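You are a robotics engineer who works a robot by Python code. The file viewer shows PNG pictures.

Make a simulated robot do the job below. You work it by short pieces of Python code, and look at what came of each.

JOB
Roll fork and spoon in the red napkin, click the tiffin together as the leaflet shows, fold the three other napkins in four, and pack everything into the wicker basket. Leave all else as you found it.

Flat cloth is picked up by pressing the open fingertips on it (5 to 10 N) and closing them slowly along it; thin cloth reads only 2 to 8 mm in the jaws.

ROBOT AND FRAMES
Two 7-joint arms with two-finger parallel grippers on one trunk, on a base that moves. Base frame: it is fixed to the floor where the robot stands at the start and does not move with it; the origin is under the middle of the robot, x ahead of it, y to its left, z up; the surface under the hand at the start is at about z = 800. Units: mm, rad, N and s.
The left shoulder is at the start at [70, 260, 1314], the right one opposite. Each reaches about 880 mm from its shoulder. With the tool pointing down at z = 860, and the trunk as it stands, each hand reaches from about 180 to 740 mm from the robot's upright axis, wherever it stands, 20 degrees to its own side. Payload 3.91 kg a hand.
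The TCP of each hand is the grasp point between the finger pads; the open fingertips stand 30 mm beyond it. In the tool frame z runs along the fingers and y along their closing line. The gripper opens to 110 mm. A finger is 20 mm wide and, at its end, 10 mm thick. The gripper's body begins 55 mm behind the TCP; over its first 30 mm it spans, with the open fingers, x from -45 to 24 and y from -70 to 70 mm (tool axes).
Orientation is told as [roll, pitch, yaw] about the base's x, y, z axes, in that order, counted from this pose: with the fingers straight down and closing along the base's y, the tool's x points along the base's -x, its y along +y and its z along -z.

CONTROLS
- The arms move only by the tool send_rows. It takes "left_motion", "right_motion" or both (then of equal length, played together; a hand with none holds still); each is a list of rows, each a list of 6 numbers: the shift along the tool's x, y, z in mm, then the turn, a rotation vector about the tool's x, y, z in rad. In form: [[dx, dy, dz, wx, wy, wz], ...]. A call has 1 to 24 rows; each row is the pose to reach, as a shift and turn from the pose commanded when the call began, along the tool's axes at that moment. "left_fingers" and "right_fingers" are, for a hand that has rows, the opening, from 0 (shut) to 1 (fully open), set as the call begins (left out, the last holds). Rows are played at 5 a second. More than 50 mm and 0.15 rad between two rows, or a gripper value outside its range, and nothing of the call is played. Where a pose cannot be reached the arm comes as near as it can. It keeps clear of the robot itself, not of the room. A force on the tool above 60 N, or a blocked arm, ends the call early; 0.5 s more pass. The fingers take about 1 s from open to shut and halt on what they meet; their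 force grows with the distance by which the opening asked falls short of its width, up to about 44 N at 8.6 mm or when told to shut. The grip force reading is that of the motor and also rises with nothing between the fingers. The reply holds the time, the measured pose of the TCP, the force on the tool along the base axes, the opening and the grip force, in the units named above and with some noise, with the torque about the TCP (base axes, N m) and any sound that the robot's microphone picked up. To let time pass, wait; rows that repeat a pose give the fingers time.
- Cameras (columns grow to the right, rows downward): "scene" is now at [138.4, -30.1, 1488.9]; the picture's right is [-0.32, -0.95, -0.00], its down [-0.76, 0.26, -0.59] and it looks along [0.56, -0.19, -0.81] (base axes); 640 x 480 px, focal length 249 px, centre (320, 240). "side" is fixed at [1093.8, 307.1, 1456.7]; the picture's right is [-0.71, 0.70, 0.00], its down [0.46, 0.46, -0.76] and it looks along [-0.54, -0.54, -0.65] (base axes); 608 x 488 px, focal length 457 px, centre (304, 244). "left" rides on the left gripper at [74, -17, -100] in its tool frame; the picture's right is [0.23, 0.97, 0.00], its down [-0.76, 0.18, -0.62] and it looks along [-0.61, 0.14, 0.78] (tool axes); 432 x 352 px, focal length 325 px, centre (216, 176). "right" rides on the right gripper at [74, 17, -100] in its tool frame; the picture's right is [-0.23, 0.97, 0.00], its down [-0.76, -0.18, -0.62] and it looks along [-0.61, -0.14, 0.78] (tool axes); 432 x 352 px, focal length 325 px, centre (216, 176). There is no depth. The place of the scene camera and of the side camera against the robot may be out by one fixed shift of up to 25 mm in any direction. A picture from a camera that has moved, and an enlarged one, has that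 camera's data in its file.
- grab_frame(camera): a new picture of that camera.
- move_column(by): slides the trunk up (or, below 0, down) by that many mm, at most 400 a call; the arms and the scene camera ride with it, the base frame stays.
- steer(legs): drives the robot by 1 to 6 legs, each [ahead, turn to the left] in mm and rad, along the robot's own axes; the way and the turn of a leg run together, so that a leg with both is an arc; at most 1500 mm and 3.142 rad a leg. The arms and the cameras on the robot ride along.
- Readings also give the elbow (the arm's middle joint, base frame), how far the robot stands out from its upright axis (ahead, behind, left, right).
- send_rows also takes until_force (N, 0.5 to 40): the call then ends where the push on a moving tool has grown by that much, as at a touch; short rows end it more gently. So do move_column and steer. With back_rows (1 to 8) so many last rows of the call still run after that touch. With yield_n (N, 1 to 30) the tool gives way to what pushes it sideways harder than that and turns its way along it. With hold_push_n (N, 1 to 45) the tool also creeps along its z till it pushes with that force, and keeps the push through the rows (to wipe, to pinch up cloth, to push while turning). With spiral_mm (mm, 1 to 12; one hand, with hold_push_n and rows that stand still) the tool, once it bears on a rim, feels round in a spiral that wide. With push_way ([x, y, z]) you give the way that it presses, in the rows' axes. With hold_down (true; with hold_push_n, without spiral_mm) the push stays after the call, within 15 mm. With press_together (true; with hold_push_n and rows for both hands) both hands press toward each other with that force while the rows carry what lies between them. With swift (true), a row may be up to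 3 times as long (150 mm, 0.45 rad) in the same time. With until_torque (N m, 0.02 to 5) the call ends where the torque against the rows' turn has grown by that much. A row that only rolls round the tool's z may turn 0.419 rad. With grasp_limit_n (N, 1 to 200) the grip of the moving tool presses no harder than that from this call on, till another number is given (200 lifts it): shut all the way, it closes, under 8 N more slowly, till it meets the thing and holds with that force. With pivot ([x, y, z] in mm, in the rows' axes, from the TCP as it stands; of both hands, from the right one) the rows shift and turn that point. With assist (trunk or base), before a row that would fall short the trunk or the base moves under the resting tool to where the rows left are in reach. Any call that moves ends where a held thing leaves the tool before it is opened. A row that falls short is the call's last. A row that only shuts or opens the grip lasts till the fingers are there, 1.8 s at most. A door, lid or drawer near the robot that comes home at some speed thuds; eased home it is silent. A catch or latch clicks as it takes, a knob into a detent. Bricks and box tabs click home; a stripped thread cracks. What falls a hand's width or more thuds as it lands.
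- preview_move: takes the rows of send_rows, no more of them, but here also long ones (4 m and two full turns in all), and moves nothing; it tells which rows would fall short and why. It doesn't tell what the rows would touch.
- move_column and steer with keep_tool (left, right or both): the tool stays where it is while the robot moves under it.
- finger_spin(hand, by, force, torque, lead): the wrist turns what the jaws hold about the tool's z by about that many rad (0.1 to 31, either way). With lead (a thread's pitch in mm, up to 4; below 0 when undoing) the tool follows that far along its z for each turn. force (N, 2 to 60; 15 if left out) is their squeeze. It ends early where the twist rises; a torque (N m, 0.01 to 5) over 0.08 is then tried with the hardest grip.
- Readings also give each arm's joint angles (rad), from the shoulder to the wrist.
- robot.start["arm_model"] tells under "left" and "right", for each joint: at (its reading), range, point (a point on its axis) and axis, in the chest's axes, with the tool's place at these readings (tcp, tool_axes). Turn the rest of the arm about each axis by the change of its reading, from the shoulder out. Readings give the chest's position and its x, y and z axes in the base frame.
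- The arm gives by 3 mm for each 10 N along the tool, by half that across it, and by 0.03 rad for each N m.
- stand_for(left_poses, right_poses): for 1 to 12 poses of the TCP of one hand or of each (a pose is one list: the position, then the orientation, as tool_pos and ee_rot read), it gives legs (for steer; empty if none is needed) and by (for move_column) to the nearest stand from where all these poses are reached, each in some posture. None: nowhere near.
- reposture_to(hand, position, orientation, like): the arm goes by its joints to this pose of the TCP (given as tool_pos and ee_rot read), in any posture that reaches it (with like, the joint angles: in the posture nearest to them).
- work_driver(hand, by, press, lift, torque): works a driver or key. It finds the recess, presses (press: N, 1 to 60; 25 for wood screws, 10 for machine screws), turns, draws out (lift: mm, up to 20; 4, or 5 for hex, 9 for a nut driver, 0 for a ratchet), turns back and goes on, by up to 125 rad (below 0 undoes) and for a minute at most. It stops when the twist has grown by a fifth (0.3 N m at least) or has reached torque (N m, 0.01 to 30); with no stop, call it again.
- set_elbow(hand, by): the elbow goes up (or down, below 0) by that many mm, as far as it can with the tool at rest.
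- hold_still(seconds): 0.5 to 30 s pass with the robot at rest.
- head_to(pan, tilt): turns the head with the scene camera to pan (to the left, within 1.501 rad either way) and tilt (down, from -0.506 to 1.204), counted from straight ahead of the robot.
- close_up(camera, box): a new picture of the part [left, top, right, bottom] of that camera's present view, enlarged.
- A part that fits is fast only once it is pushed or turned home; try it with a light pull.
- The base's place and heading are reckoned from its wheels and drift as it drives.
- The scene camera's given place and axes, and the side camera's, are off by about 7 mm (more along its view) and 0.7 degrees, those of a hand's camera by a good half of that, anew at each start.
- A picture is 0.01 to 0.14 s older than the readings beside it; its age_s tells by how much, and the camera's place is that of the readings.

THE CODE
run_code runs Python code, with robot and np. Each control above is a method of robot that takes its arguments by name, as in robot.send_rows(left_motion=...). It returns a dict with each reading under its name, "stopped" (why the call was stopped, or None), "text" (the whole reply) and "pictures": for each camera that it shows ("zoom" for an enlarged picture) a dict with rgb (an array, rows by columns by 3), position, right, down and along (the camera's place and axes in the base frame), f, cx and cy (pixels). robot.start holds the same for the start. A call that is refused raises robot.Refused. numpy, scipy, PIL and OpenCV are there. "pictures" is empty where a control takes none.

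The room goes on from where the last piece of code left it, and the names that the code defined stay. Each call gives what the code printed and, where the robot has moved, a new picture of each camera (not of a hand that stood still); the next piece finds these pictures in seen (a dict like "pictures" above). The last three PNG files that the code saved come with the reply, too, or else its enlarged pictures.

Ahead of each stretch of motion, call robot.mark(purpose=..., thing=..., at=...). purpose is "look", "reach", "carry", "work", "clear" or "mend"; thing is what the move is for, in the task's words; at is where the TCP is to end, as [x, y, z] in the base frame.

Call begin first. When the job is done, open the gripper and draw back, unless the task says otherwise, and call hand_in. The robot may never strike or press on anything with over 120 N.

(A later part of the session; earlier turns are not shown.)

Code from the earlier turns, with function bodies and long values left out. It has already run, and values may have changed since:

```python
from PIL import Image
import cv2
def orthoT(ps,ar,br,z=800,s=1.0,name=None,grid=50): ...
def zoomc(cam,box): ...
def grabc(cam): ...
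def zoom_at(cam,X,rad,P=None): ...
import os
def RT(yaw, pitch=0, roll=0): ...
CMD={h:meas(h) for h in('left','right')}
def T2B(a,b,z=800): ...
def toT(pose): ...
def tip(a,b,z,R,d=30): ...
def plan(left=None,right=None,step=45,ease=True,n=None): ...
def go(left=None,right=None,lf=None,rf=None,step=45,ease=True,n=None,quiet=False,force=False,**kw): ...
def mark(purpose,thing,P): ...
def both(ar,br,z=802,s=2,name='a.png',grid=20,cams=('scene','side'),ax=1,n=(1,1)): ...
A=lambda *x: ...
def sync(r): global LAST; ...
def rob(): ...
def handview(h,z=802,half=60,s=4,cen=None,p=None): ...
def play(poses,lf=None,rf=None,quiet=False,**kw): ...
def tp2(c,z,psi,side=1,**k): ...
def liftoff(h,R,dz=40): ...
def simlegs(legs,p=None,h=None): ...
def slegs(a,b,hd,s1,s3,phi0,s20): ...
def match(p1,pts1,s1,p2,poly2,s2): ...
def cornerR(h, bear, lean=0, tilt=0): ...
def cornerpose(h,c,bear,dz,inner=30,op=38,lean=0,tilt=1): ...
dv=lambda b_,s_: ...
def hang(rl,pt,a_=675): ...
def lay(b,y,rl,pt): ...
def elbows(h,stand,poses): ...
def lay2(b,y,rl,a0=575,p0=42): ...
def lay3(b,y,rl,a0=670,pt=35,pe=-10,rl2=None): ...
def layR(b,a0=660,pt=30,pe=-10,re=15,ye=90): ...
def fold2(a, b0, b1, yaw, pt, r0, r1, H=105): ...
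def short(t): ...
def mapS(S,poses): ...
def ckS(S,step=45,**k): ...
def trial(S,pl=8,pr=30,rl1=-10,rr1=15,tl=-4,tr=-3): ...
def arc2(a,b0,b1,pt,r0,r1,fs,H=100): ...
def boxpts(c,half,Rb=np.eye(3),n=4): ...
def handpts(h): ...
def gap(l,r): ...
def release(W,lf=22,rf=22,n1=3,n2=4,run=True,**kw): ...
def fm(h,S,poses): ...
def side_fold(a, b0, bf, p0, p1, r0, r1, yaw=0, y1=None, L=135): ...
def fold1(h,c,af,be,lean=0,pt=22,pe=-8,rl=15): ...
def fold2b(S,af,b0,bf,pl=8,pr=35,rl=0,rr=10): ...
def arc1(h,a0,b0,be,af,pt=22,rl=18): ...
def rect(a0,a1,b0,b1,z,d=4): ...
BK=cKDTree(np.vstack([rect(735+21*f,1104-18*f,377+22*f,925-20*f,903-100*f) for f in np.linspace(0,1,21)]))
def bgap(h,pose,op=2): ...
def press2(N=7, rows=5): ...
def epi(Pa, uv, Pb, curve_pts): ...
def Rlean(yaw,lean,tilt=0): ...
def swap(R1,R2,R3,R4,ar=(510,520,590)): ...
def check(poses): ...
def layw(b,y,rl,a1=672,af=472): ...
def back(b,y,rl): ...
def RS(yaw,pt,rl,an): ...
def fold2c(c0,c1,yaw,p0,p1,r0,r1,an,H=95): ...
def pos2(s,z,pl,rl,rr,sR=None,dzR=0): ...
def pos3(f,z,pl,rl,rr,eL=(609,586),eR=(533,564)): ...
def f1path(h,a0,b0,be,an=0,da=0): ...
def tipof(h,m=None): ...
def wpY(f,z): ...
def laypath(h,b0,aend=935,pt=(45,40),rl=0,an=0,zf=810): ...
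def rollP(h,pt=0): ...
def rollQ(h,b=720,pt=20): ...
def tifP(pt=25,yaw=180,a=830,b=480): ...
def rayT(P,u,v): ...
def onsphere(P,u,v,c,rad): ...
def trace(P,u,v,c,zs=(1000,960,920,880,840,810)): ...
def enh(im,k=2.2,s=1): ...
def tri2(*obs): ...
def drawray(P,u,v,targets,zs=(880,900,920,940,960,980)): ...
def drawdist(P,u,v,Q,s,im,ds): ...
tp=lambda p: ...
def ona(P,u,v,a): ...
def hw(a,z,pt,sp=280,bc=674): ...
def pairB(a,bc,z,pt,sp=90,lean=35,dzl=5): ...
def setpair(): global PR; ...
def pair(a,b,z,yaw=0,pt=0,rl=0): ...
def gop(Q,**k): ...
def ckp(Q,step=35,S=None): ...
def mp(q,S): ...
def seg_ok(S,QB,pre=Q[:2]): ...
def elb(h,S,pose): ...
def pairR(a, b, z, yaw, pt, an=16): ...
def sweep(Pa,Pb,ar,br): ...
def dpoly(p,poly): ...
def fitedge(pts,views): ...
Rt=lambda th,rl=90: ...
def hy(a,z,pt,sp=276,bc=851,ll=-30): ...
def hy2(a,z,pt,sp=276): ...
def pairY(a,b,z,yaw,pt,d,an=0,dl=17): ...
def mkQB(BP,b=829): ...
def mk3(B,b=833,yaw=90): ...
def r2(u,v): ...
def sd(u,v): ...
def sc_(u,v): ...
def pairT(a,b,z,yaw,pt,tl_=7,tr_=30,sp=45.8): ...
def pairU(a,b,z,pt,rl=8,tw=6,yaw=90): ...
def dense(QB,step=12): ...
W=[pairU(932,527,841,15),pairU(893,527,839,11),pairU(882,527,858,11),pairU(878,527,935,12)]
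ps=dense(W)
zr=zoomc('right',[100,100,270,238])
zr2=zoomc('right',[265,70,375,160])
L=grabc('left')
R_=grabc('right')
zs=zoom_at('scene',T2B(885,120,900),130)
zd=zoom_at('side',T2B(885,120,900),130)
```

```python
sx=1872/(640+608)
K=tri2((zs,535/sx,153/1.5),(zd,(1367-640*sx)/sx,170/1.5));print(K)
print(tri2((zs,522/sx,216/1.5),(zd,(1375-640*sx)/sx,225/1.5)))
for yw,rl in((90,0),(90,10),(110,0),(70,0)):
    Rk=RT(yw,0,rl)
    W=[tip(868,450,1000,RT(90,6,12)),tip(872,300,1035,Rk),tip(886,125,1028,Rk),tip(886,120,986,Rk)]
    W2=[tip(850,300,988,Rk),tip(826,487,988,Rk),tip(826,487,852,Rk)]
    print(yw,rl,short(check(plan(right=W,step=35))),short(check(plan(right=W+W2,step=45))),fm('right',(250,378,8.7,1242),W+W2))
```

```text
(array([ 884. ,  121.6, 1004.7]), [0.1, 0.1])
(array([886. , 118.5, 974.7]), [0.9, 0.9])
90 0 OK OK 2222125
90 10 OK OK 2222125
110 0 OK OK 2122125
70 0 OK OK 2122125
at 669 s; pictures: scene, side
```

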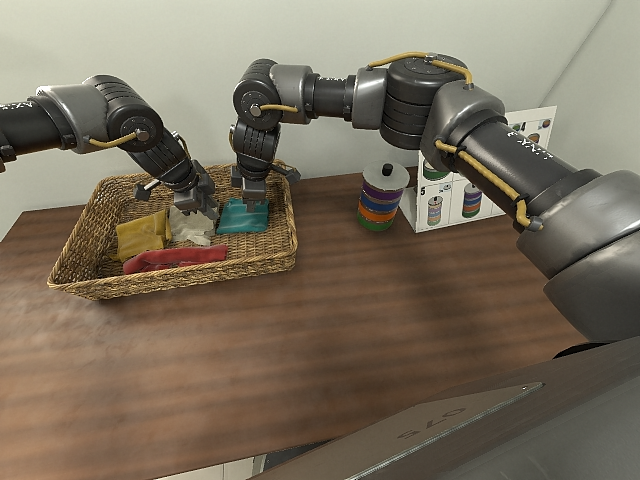

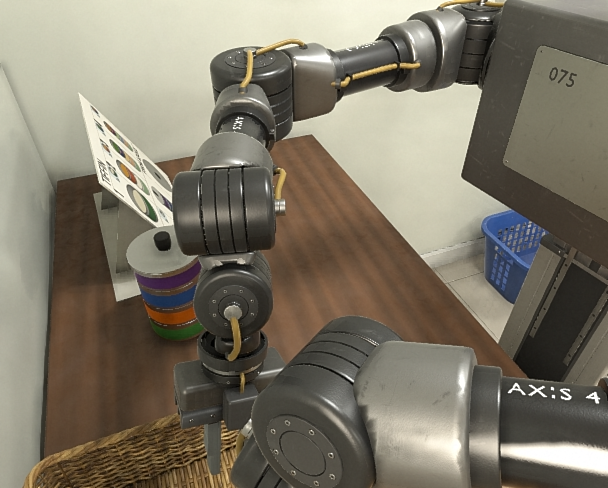

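```python
mark('clear','teal napkin',(872,474,1100))
r=robot.move_column(by=130);sync(r)
Rk=RT(90,0,0)
WR=[tip(872,330,1066,RT(90,4,6)),tip(884,170,1050,Rk),tip(885,123,1022,Rk)]
WL=[tip(800,660,1060,RT(-90,15,0)),tip(640,780,1030,RT(-80,15,0))]
ps=plan(left=WL,right=WR,step=40);print(short(check(ps)))
mark('reach','tiffin',WR[-1][0])
r=go(left=WL,right=WR,step=40,lf=80,rf=52)
R_=grabc('right')
Image.fromarray(np.hstack([handview('right',z=1003,half=50,s=6),handview('right',z=980,half=75,s=4)])).save('a.png')
zs=zoom_at('scene',T2B(885,120,1010),50);zd=zoom_at('side',T2B(885,120,1010),50)
Image.fromarray(np.hstack([zs['rgb'],zd['rgb'][:480]])).resize((1872,720)).save('b.png')
```

```text
OK
left T [ 631.4  780.  1059.4] zdir [0.26, -0.0, -0.97] open 80.0 grip 0.0 F [ 0.2 -0.6  0.5] q [1.76, 0.98, -2.08, 2.25, -1.09, -0.36, 1.21] elb [ 463.  977. 1401.]
right T [ 885.7  122.5 1052.9] zdir [0.0, 0.0, -1.0] open 52.0 grip 0.0 F [-0.3  0.7  0. ] q [1.69, 0.62, -2.02, 1.37, -1.21, 0.17, 0.91] elb [ 707.  -15. 1394.]
t 674.7 chest z 1370.6 stopped None ["left joints allow a turn about the tool's z of: [4.189, -1.745]", "right joints allow a turn about the tool's z of: [2.094, -4.014]"]
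at 675 s; pictures: scene, right, left, side, a.png, b.png
```

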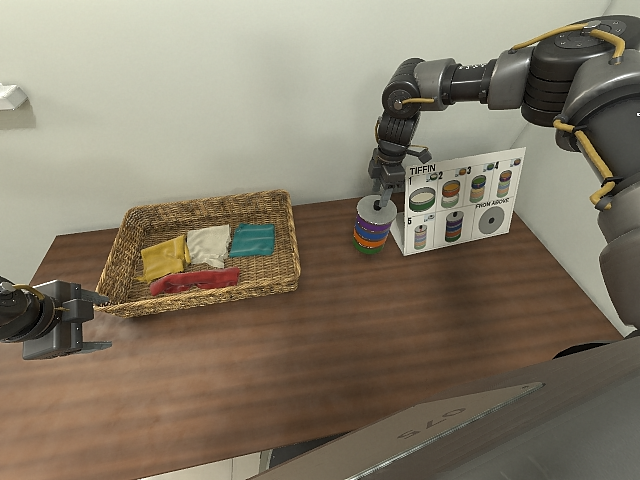

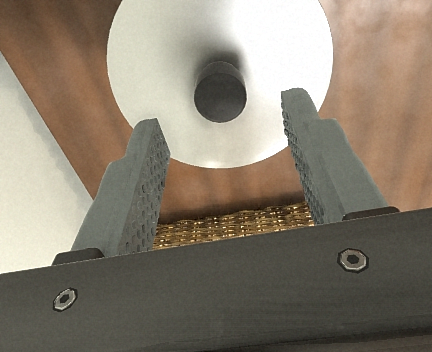

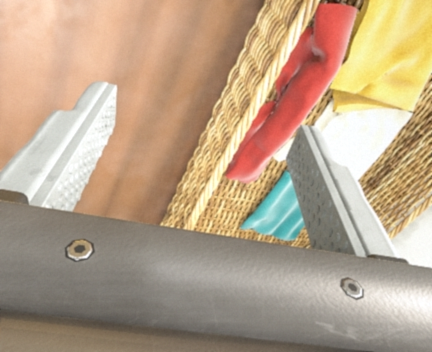

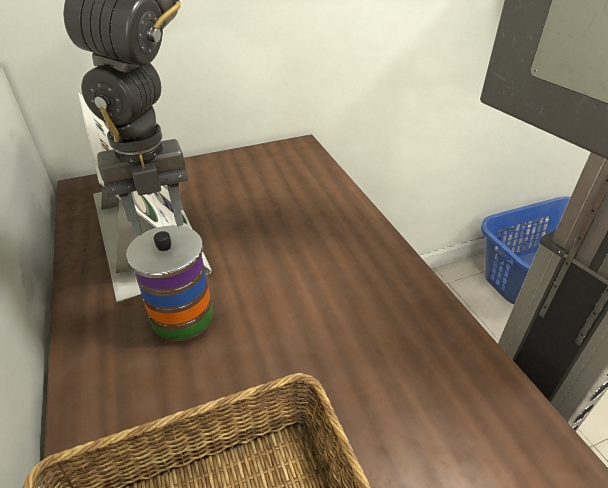

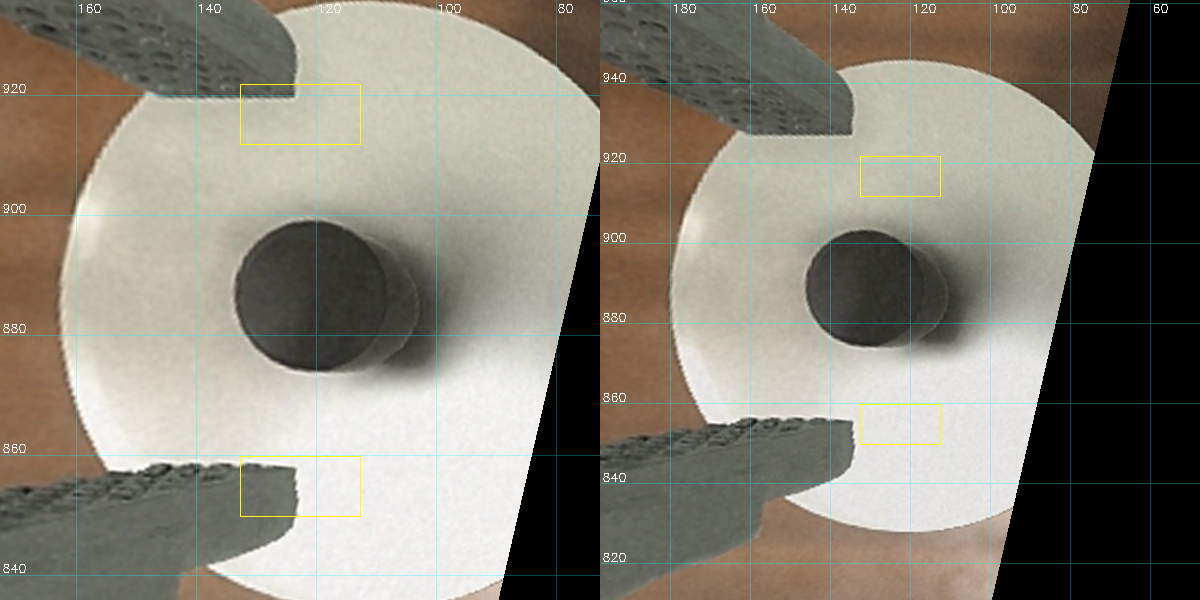

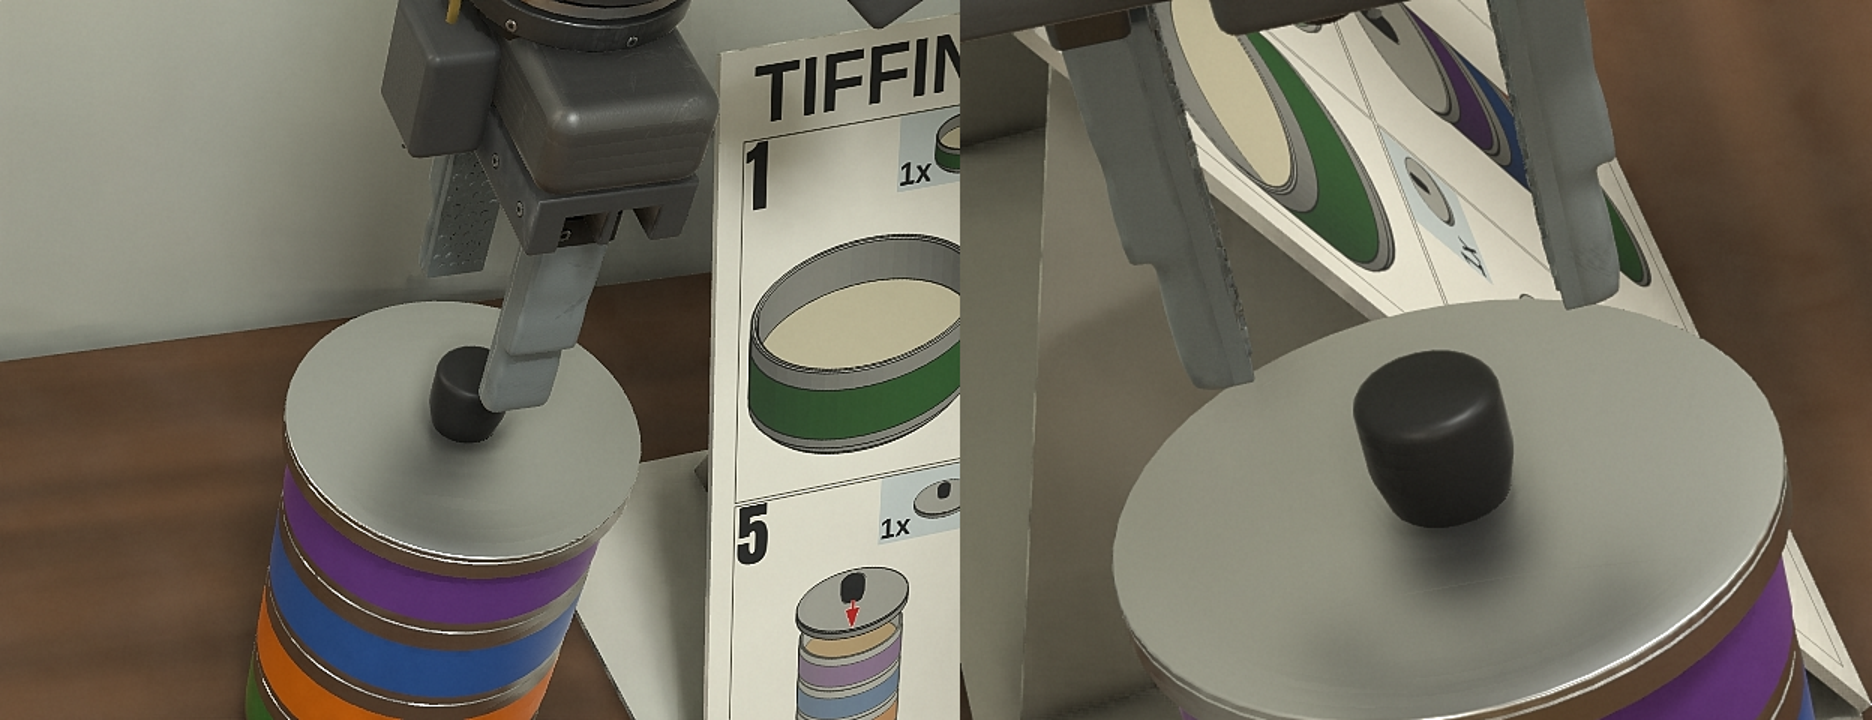

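```python
r=go(right=[tip(886,121,984,Rk)],step=16,rf=38,quiet=True)
r=play({'right':[CMD['right']]},rf=0,grasp_limit_n=200)
mark('carry','tiffin',(886,121,1032))
r=go(right=[tip(886,121,1002,Rk)],n=4)
zs=zoom_at('scene',T2B(885,120,910),130);zd=zoom_at('side',T2B(885,120,910),130)
Image.fromarray(np.hstack([zs['rgb'],zd['rgb'][:480]])).resize((1872,720)).save('b.png')
```

```text
right T [ 886.   121.4 1013.5] zdir [0.0, 0.0, -1.0] open 24.2 grip 44.4 F [-1.9  0.5 -0.1] q [1.62, 0.6, -2.06, 1.32, -1.13, 0.14, 0.9] elb [ 711.   -9. 1374.]
t 676.5 chest z 1373.2 stopped None ["right joints allow a turn about the tool's z of: [2.269, -4.014]"]
right T [ 886.8  120.4 1032.4] zdir [-0.0, 0.0, -1.0] open 24.2 grip 44.5 F [-0.3  0.5 -8.5] q [1.65, 0.62, -2.04, 1.35, -1.16, 0.16, 0.9] elb [ 709.  -13. 1385.]
t 678.3 chest z 1373.2 stopped None ["right joints allow a turn about the tool's z of: [2.094, -4.014]"]
at 678 s; pictures: scene, right, side, b.png
```

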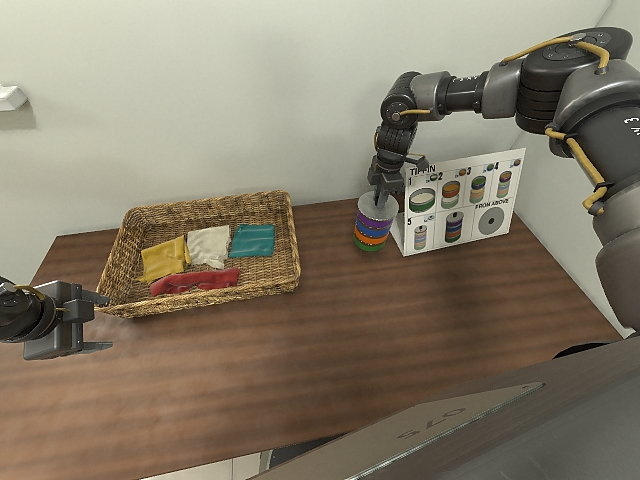

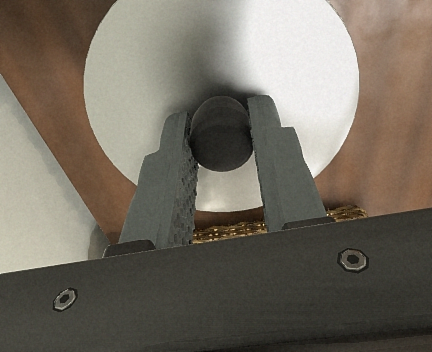

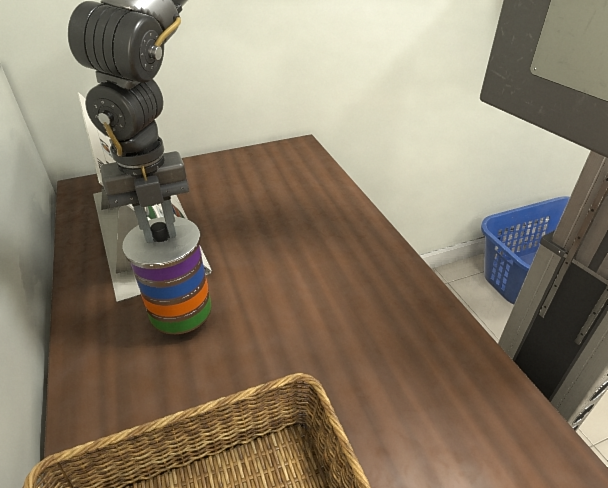

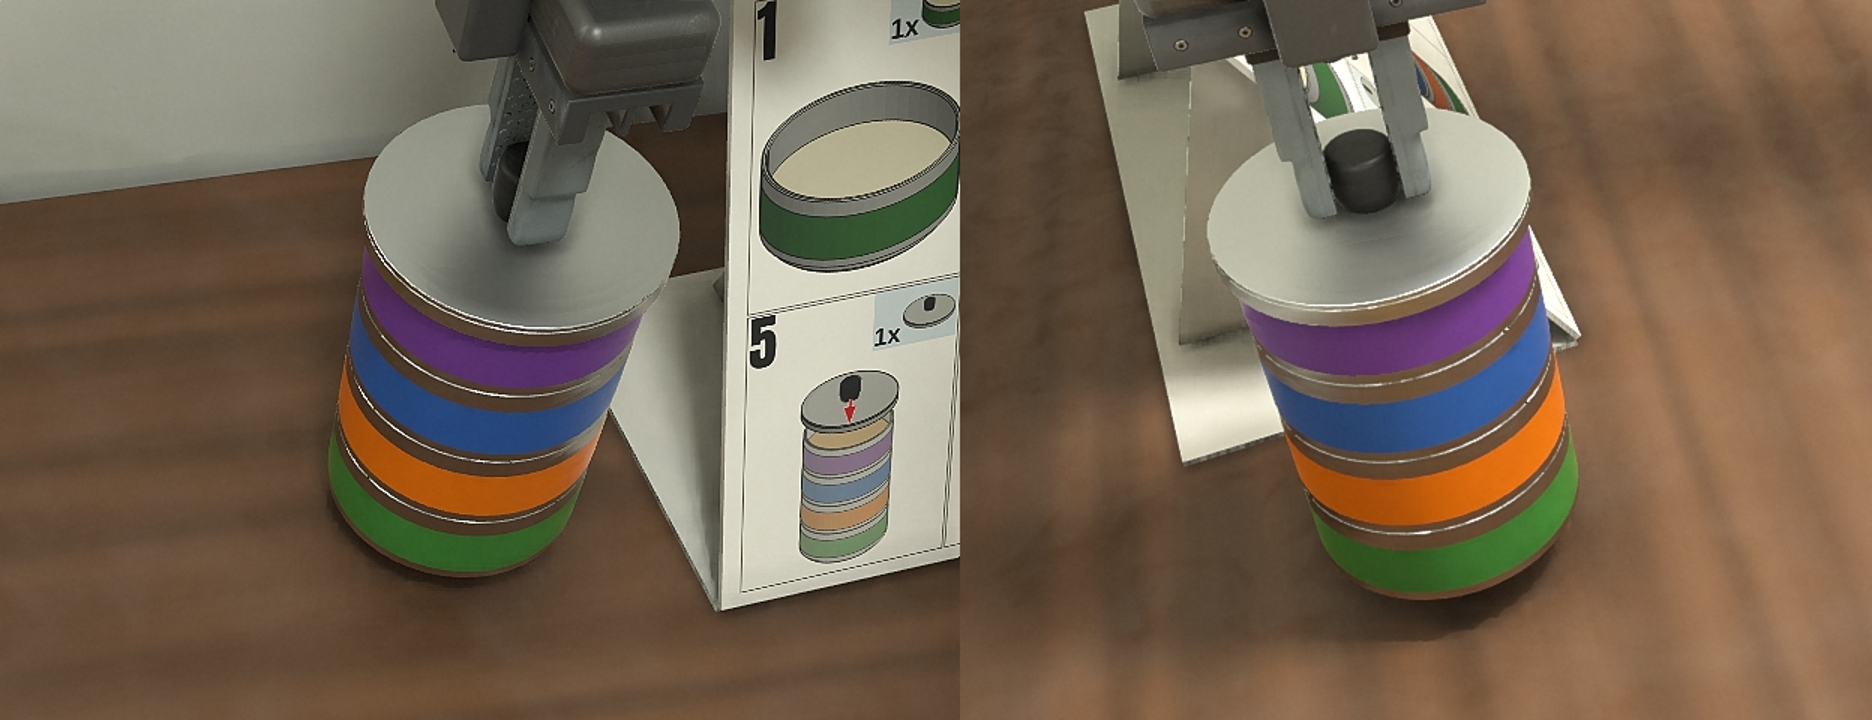

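```python
W=[tip(884,135,1055,Rk),tip(872,225,1118,Rk),tip(848,360,1130,Rk),tip(828,472,1124,Rk),tip(826,487,1085,Rk),tip(826,487,1022,Rk)]
ps=plan(right=W,step=24);print(short(check(ps)))
mn=[]
for p in ps['right']:
    t=tp(p);th=np.linspace(0,2*np.pi,36);C=np.vstack([np.c_[t[0]+59*np.cos(th),t[1]+59*np.sin(th),np.full(36,t[2]-dz)] for dz in(184,150,120,90)]+[A(t[0],t[1],t[2]-184)[None]])
    mn.append(round(BK.query(C)[0].min()-7))
print(mn)
mark('carry','tiffin',(826,487,1023))
r=go(right=W,step=24)
zs=zoom_at('scene',T2B(830,490,900),140);zd=zoom_at('side',T2B(830,470,900),140)
Image.fromarray(np.hstack([zs['rgb'],zd['rgb'][:480]])).resize((1872,720)).save('b.png')
```

```text
OK
[189, 183, 173, 158, 139, 120, 101, 80, 61, 45, 35, 35, 36, 36, 35, 35, 35, 44, 30, 24, 19, 14, 11]
right T [ 826.   486.8 1052.2] zdir [-0.0, 0.0, -1.0] open 24.2 grip 44.4 F [-0.3  0.5 -8.6] q [1.67, -0.21, -2.08, 1.0, -1.16, 0.36, 1.41] elb [ 703.  290. 1392.]
t 683.9 chest z 1371.9 stopped None ["right joints allow a turn about the tool's z of: [1.745, -4.712]"]
at 684 s; pictures: scene, right, side, b.png
```

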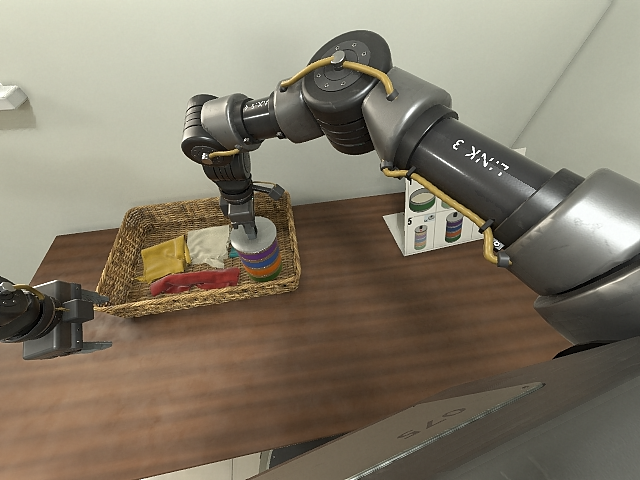

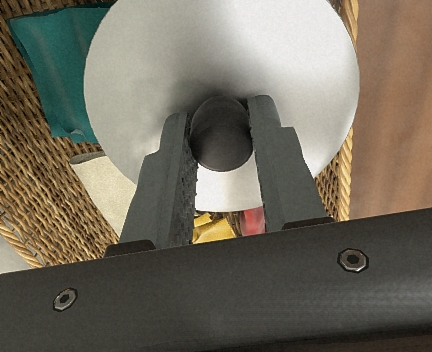

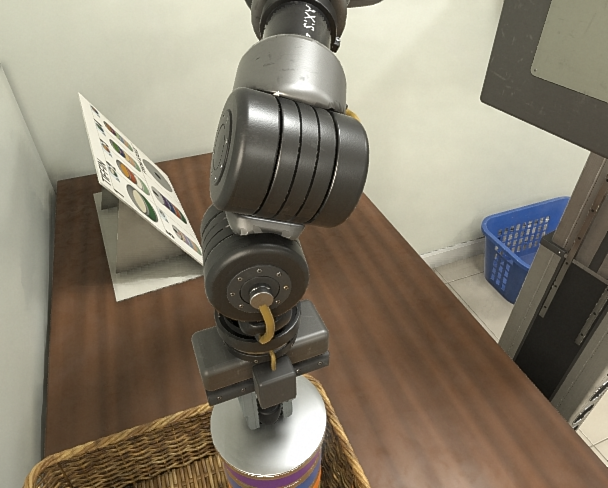

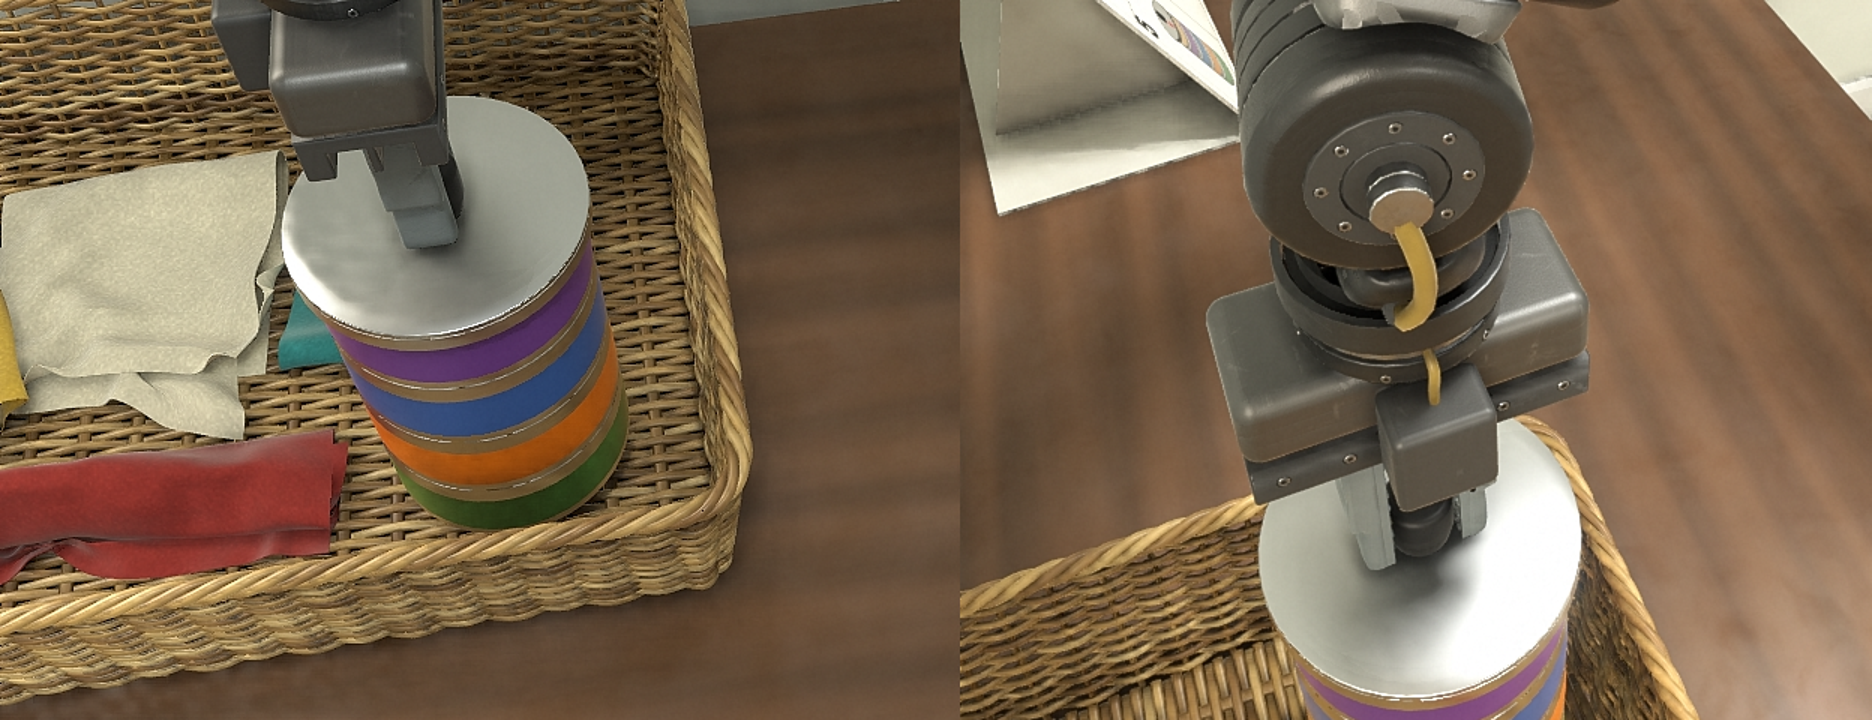

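```python
r=go(right=[tip(826.5,487,1003,Rk)],n=2,quiet=True)
r=go(right=[tip(826.5,487,987,Rk)],n=8,until_force=6)
print(tipof('right'),r['right_ft_torque'])
```

```text
right T [ 826.7  486.5 1021.6] zdir [-0.0, 0.0, -1.0] open 24.2 grip 44.0 F [-0.4  0.5 -7.6] q [1.6, -0.22, -2.11, 0.94, -1.13, 0.34, 1.39] elb [ 701.  295. 1368.]
t 687.2 chest z 1371.8 stopped stopped in row 8 (right hand): the force on the tool changed by as much as was asked; the commanded pose now lies on the row's line, as far along as the tool got ["right joints allow a turn about the tool's z of: [1.92, -4.712]", "stopped in row 8 (right hand): the force on the tool changed by as much as was asked; the commanded pose now lies on the row's line, as far along as the tool got"]
[826.7 486.5 991.6] [-0.1, 0.0, 0.0]
at 687 s; pictures: scene, right, side
```

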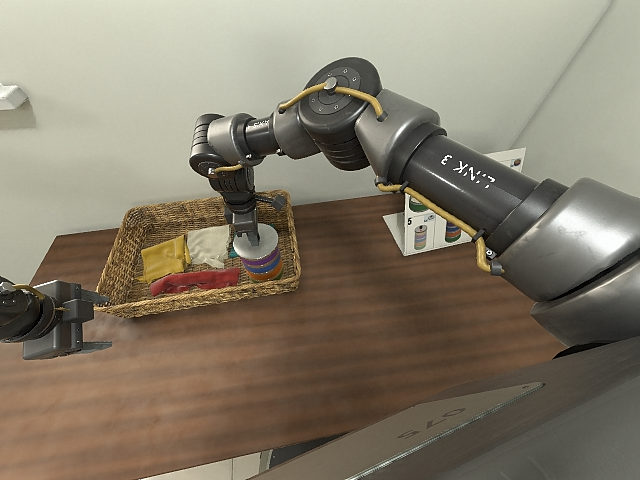

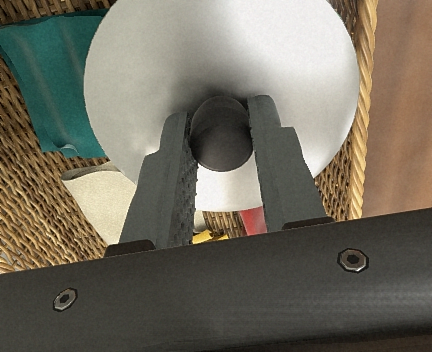

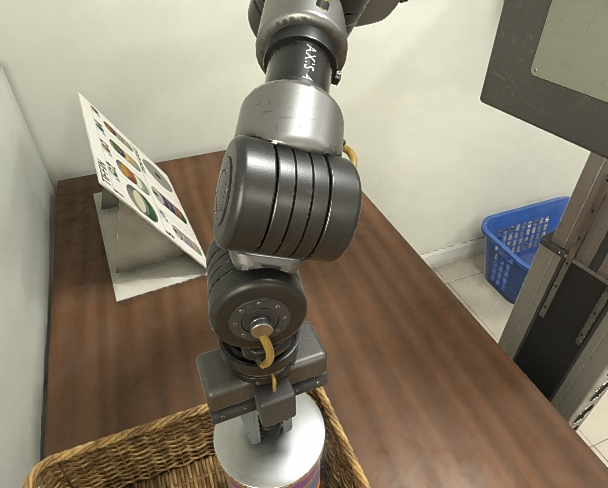

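```python
t0=tipof('right')
mark('clear','tiffin',(640,200,1080))
r=release({'right':[tip(t0[0],t0[1],t0[2]-1,Rk),tip(t0[0],t0[1],1035,Rk),tip(790,420,1065,Rk),tip(700,270,1060,RT(88,8,0)),tip(640,170,1050,RT(85,12,0))]},rf=80,n1=3,n2=12)
both((720,1110),(370,930),816,2.6,'a.png',cams=('scene',))
zs=zoom_at('scene',T2B(900,650,850),230);Image.fromarray(zs['rgb']).resize((1280,960)).save('b.png')
zd=zoom_at('side',T2B(830,487,900),140);Image.fromarray(zd['rgb']).resize((1216,976)).save('c.png')
```

```text
r:15 joint 3, 4 at its end (1 is  33.0
at 687 s; pictures: scene, side, a.png, b.png, c.png
```

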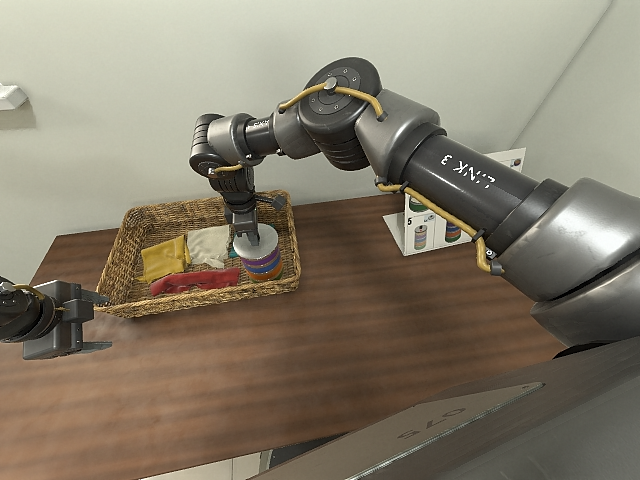

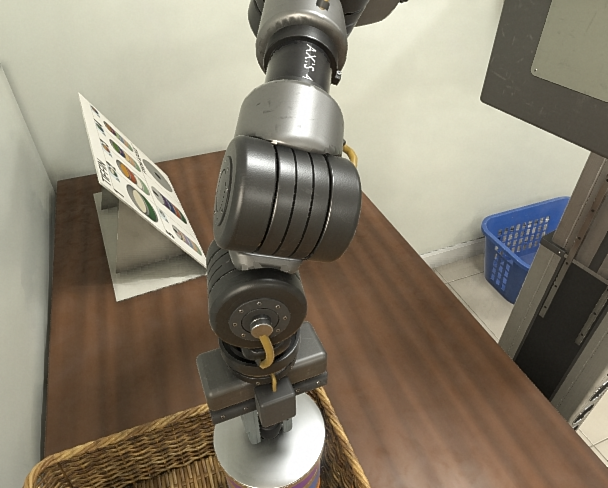

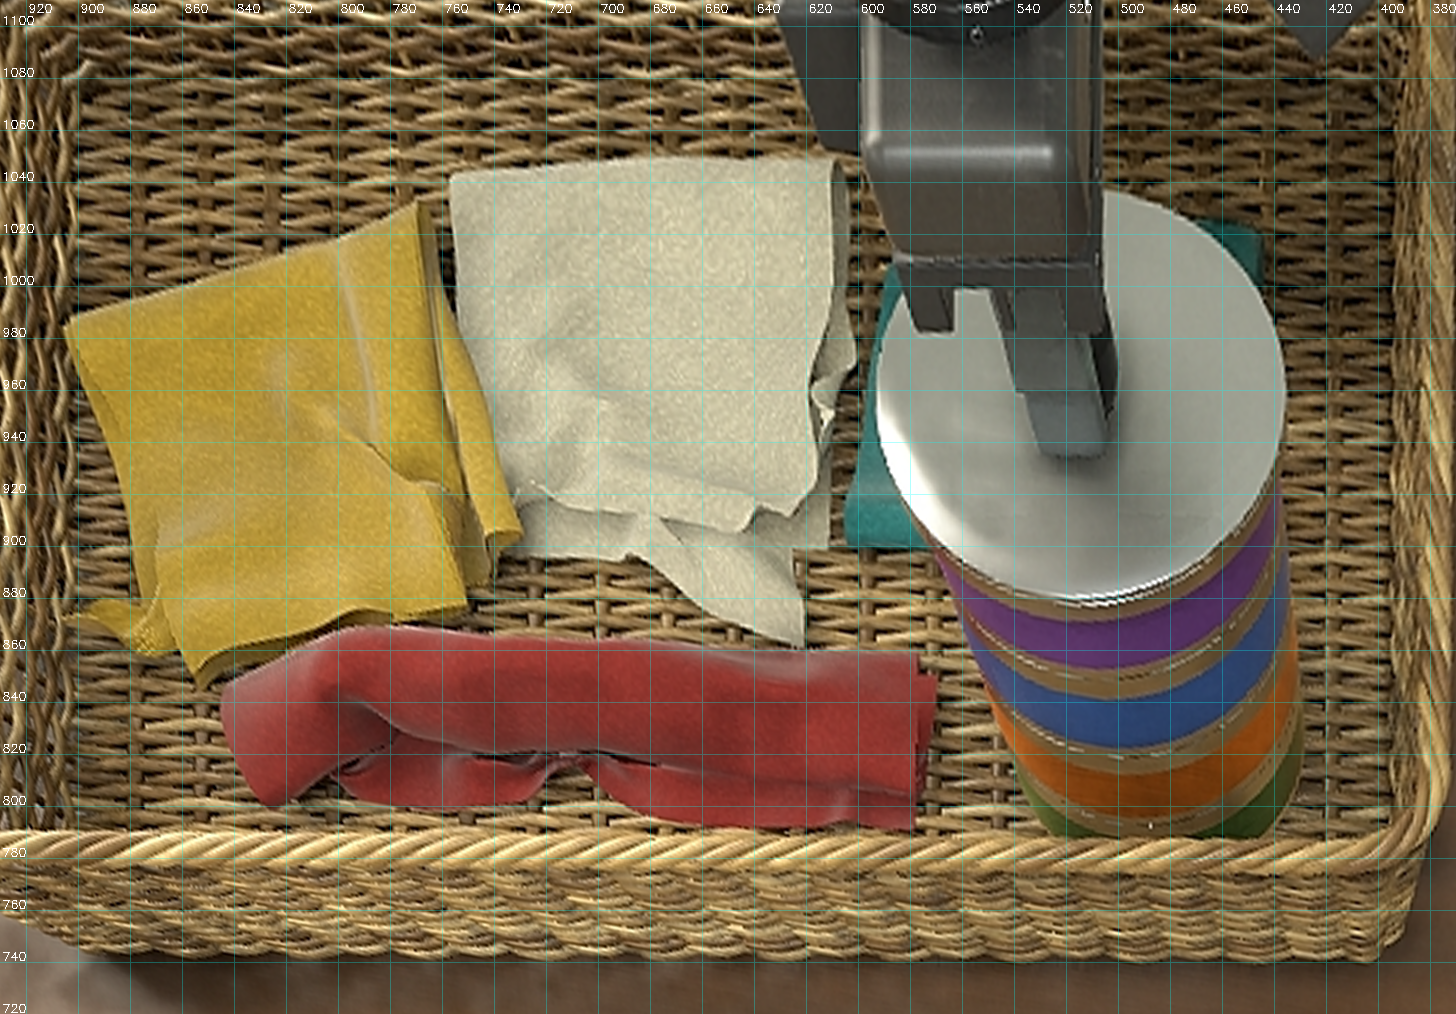

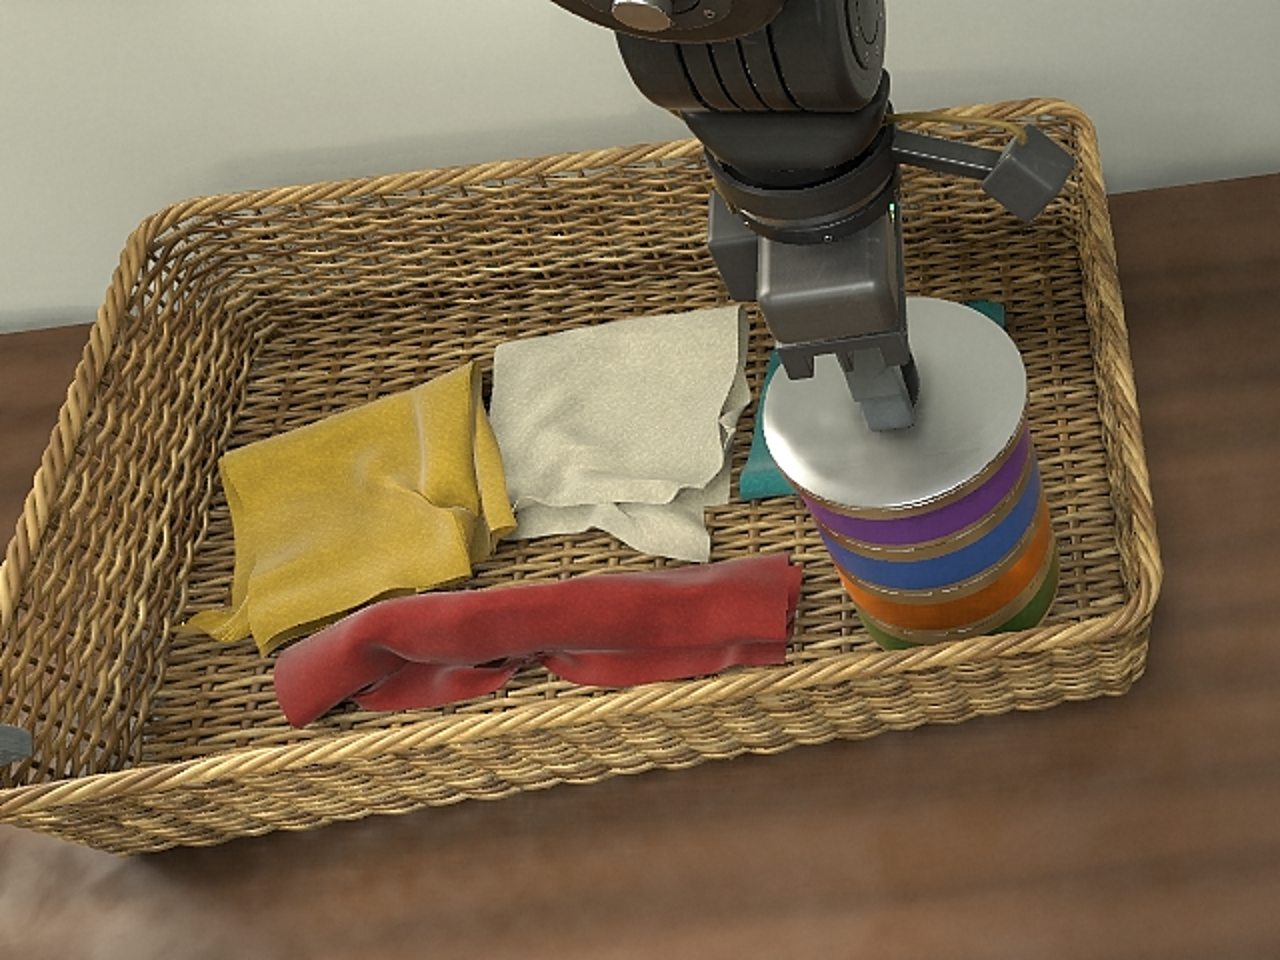

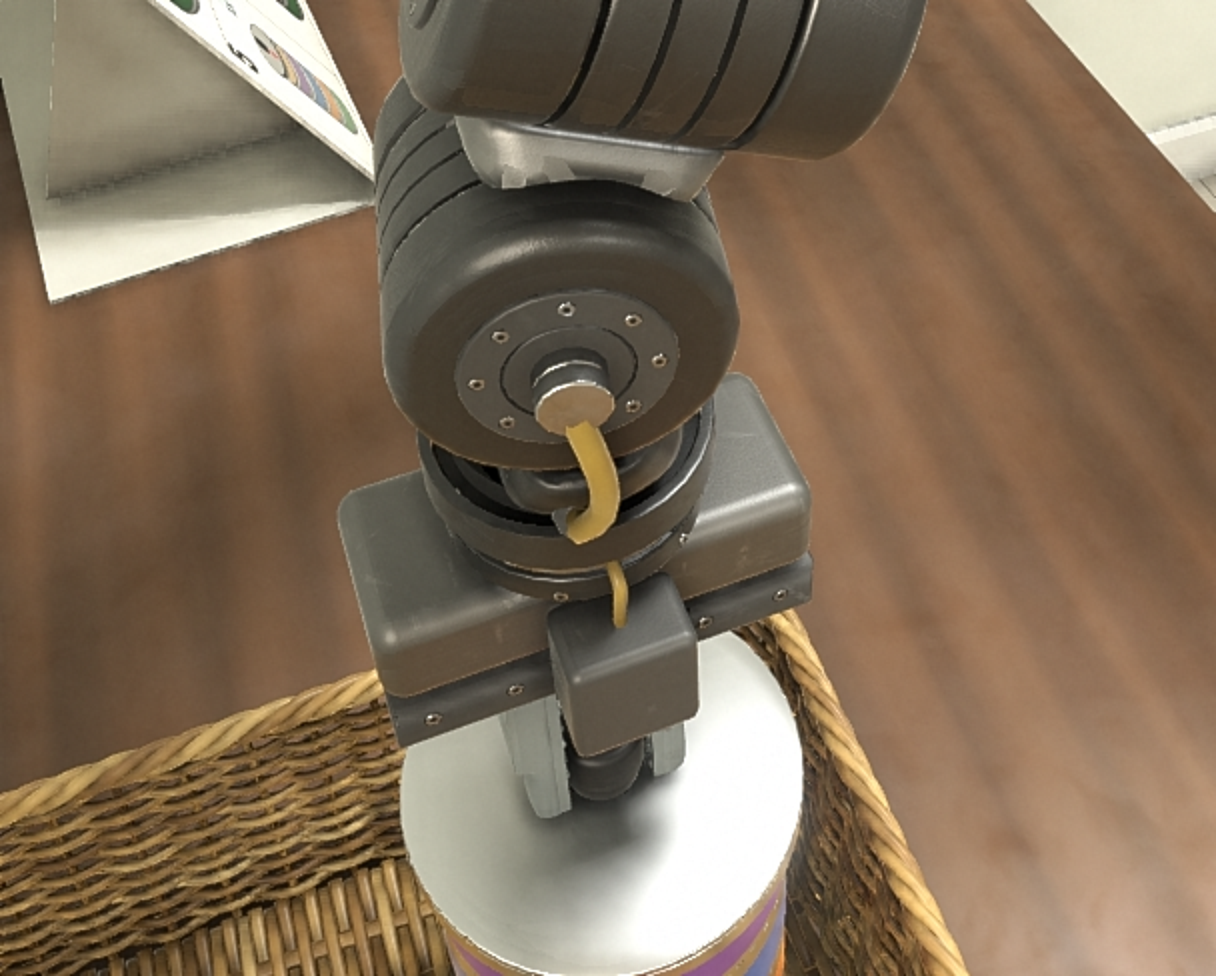

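```python
mark('clear','tiffin',(715,190,1075))
r=release({'right':[tip(t0[0],t0[1],t0[2]-1,Rk),tip(t0[0],t0[1],1035,Rk),tip(800,420,1062,Rk),tip(750,290,1058,RT(90,5,0)),tip(720,190,1045,RT(90,10,0))]},rf=80,n1=3,n2=11)
both((720,1110),(370,930),816,2.6,'a.png',cams=('scene',))
zs=zoom_at('scene',T2B(900,650,850),230);Image.fromarray(zs['rgb']).resize((1280,960)).save('b.png')
zd=zoom_at('side',T2B(830,487,900),140);Image.fromarray(zd['rgb']).resize((1216,976)).save('c.png')
```

```text
OK 
right T [ 714.2  189.7 1074.3] zdir [0.17, -0.0, -0.98] open 79.6 grip 0.0 F [ 0.1  0.5 -0.3] q [1.79, 0.64, -2.05, 2.29, -1.23, -0.26, 1.74] elb [ 700.  -23. 1427.]
t 690.5 chest z 1371.9 stopped None ["right joints allow a turn about the tool's z of: [1.222, -4.712]"]
at 690 s; pictures: scene, right, side, a.png, b.png, c.png
```

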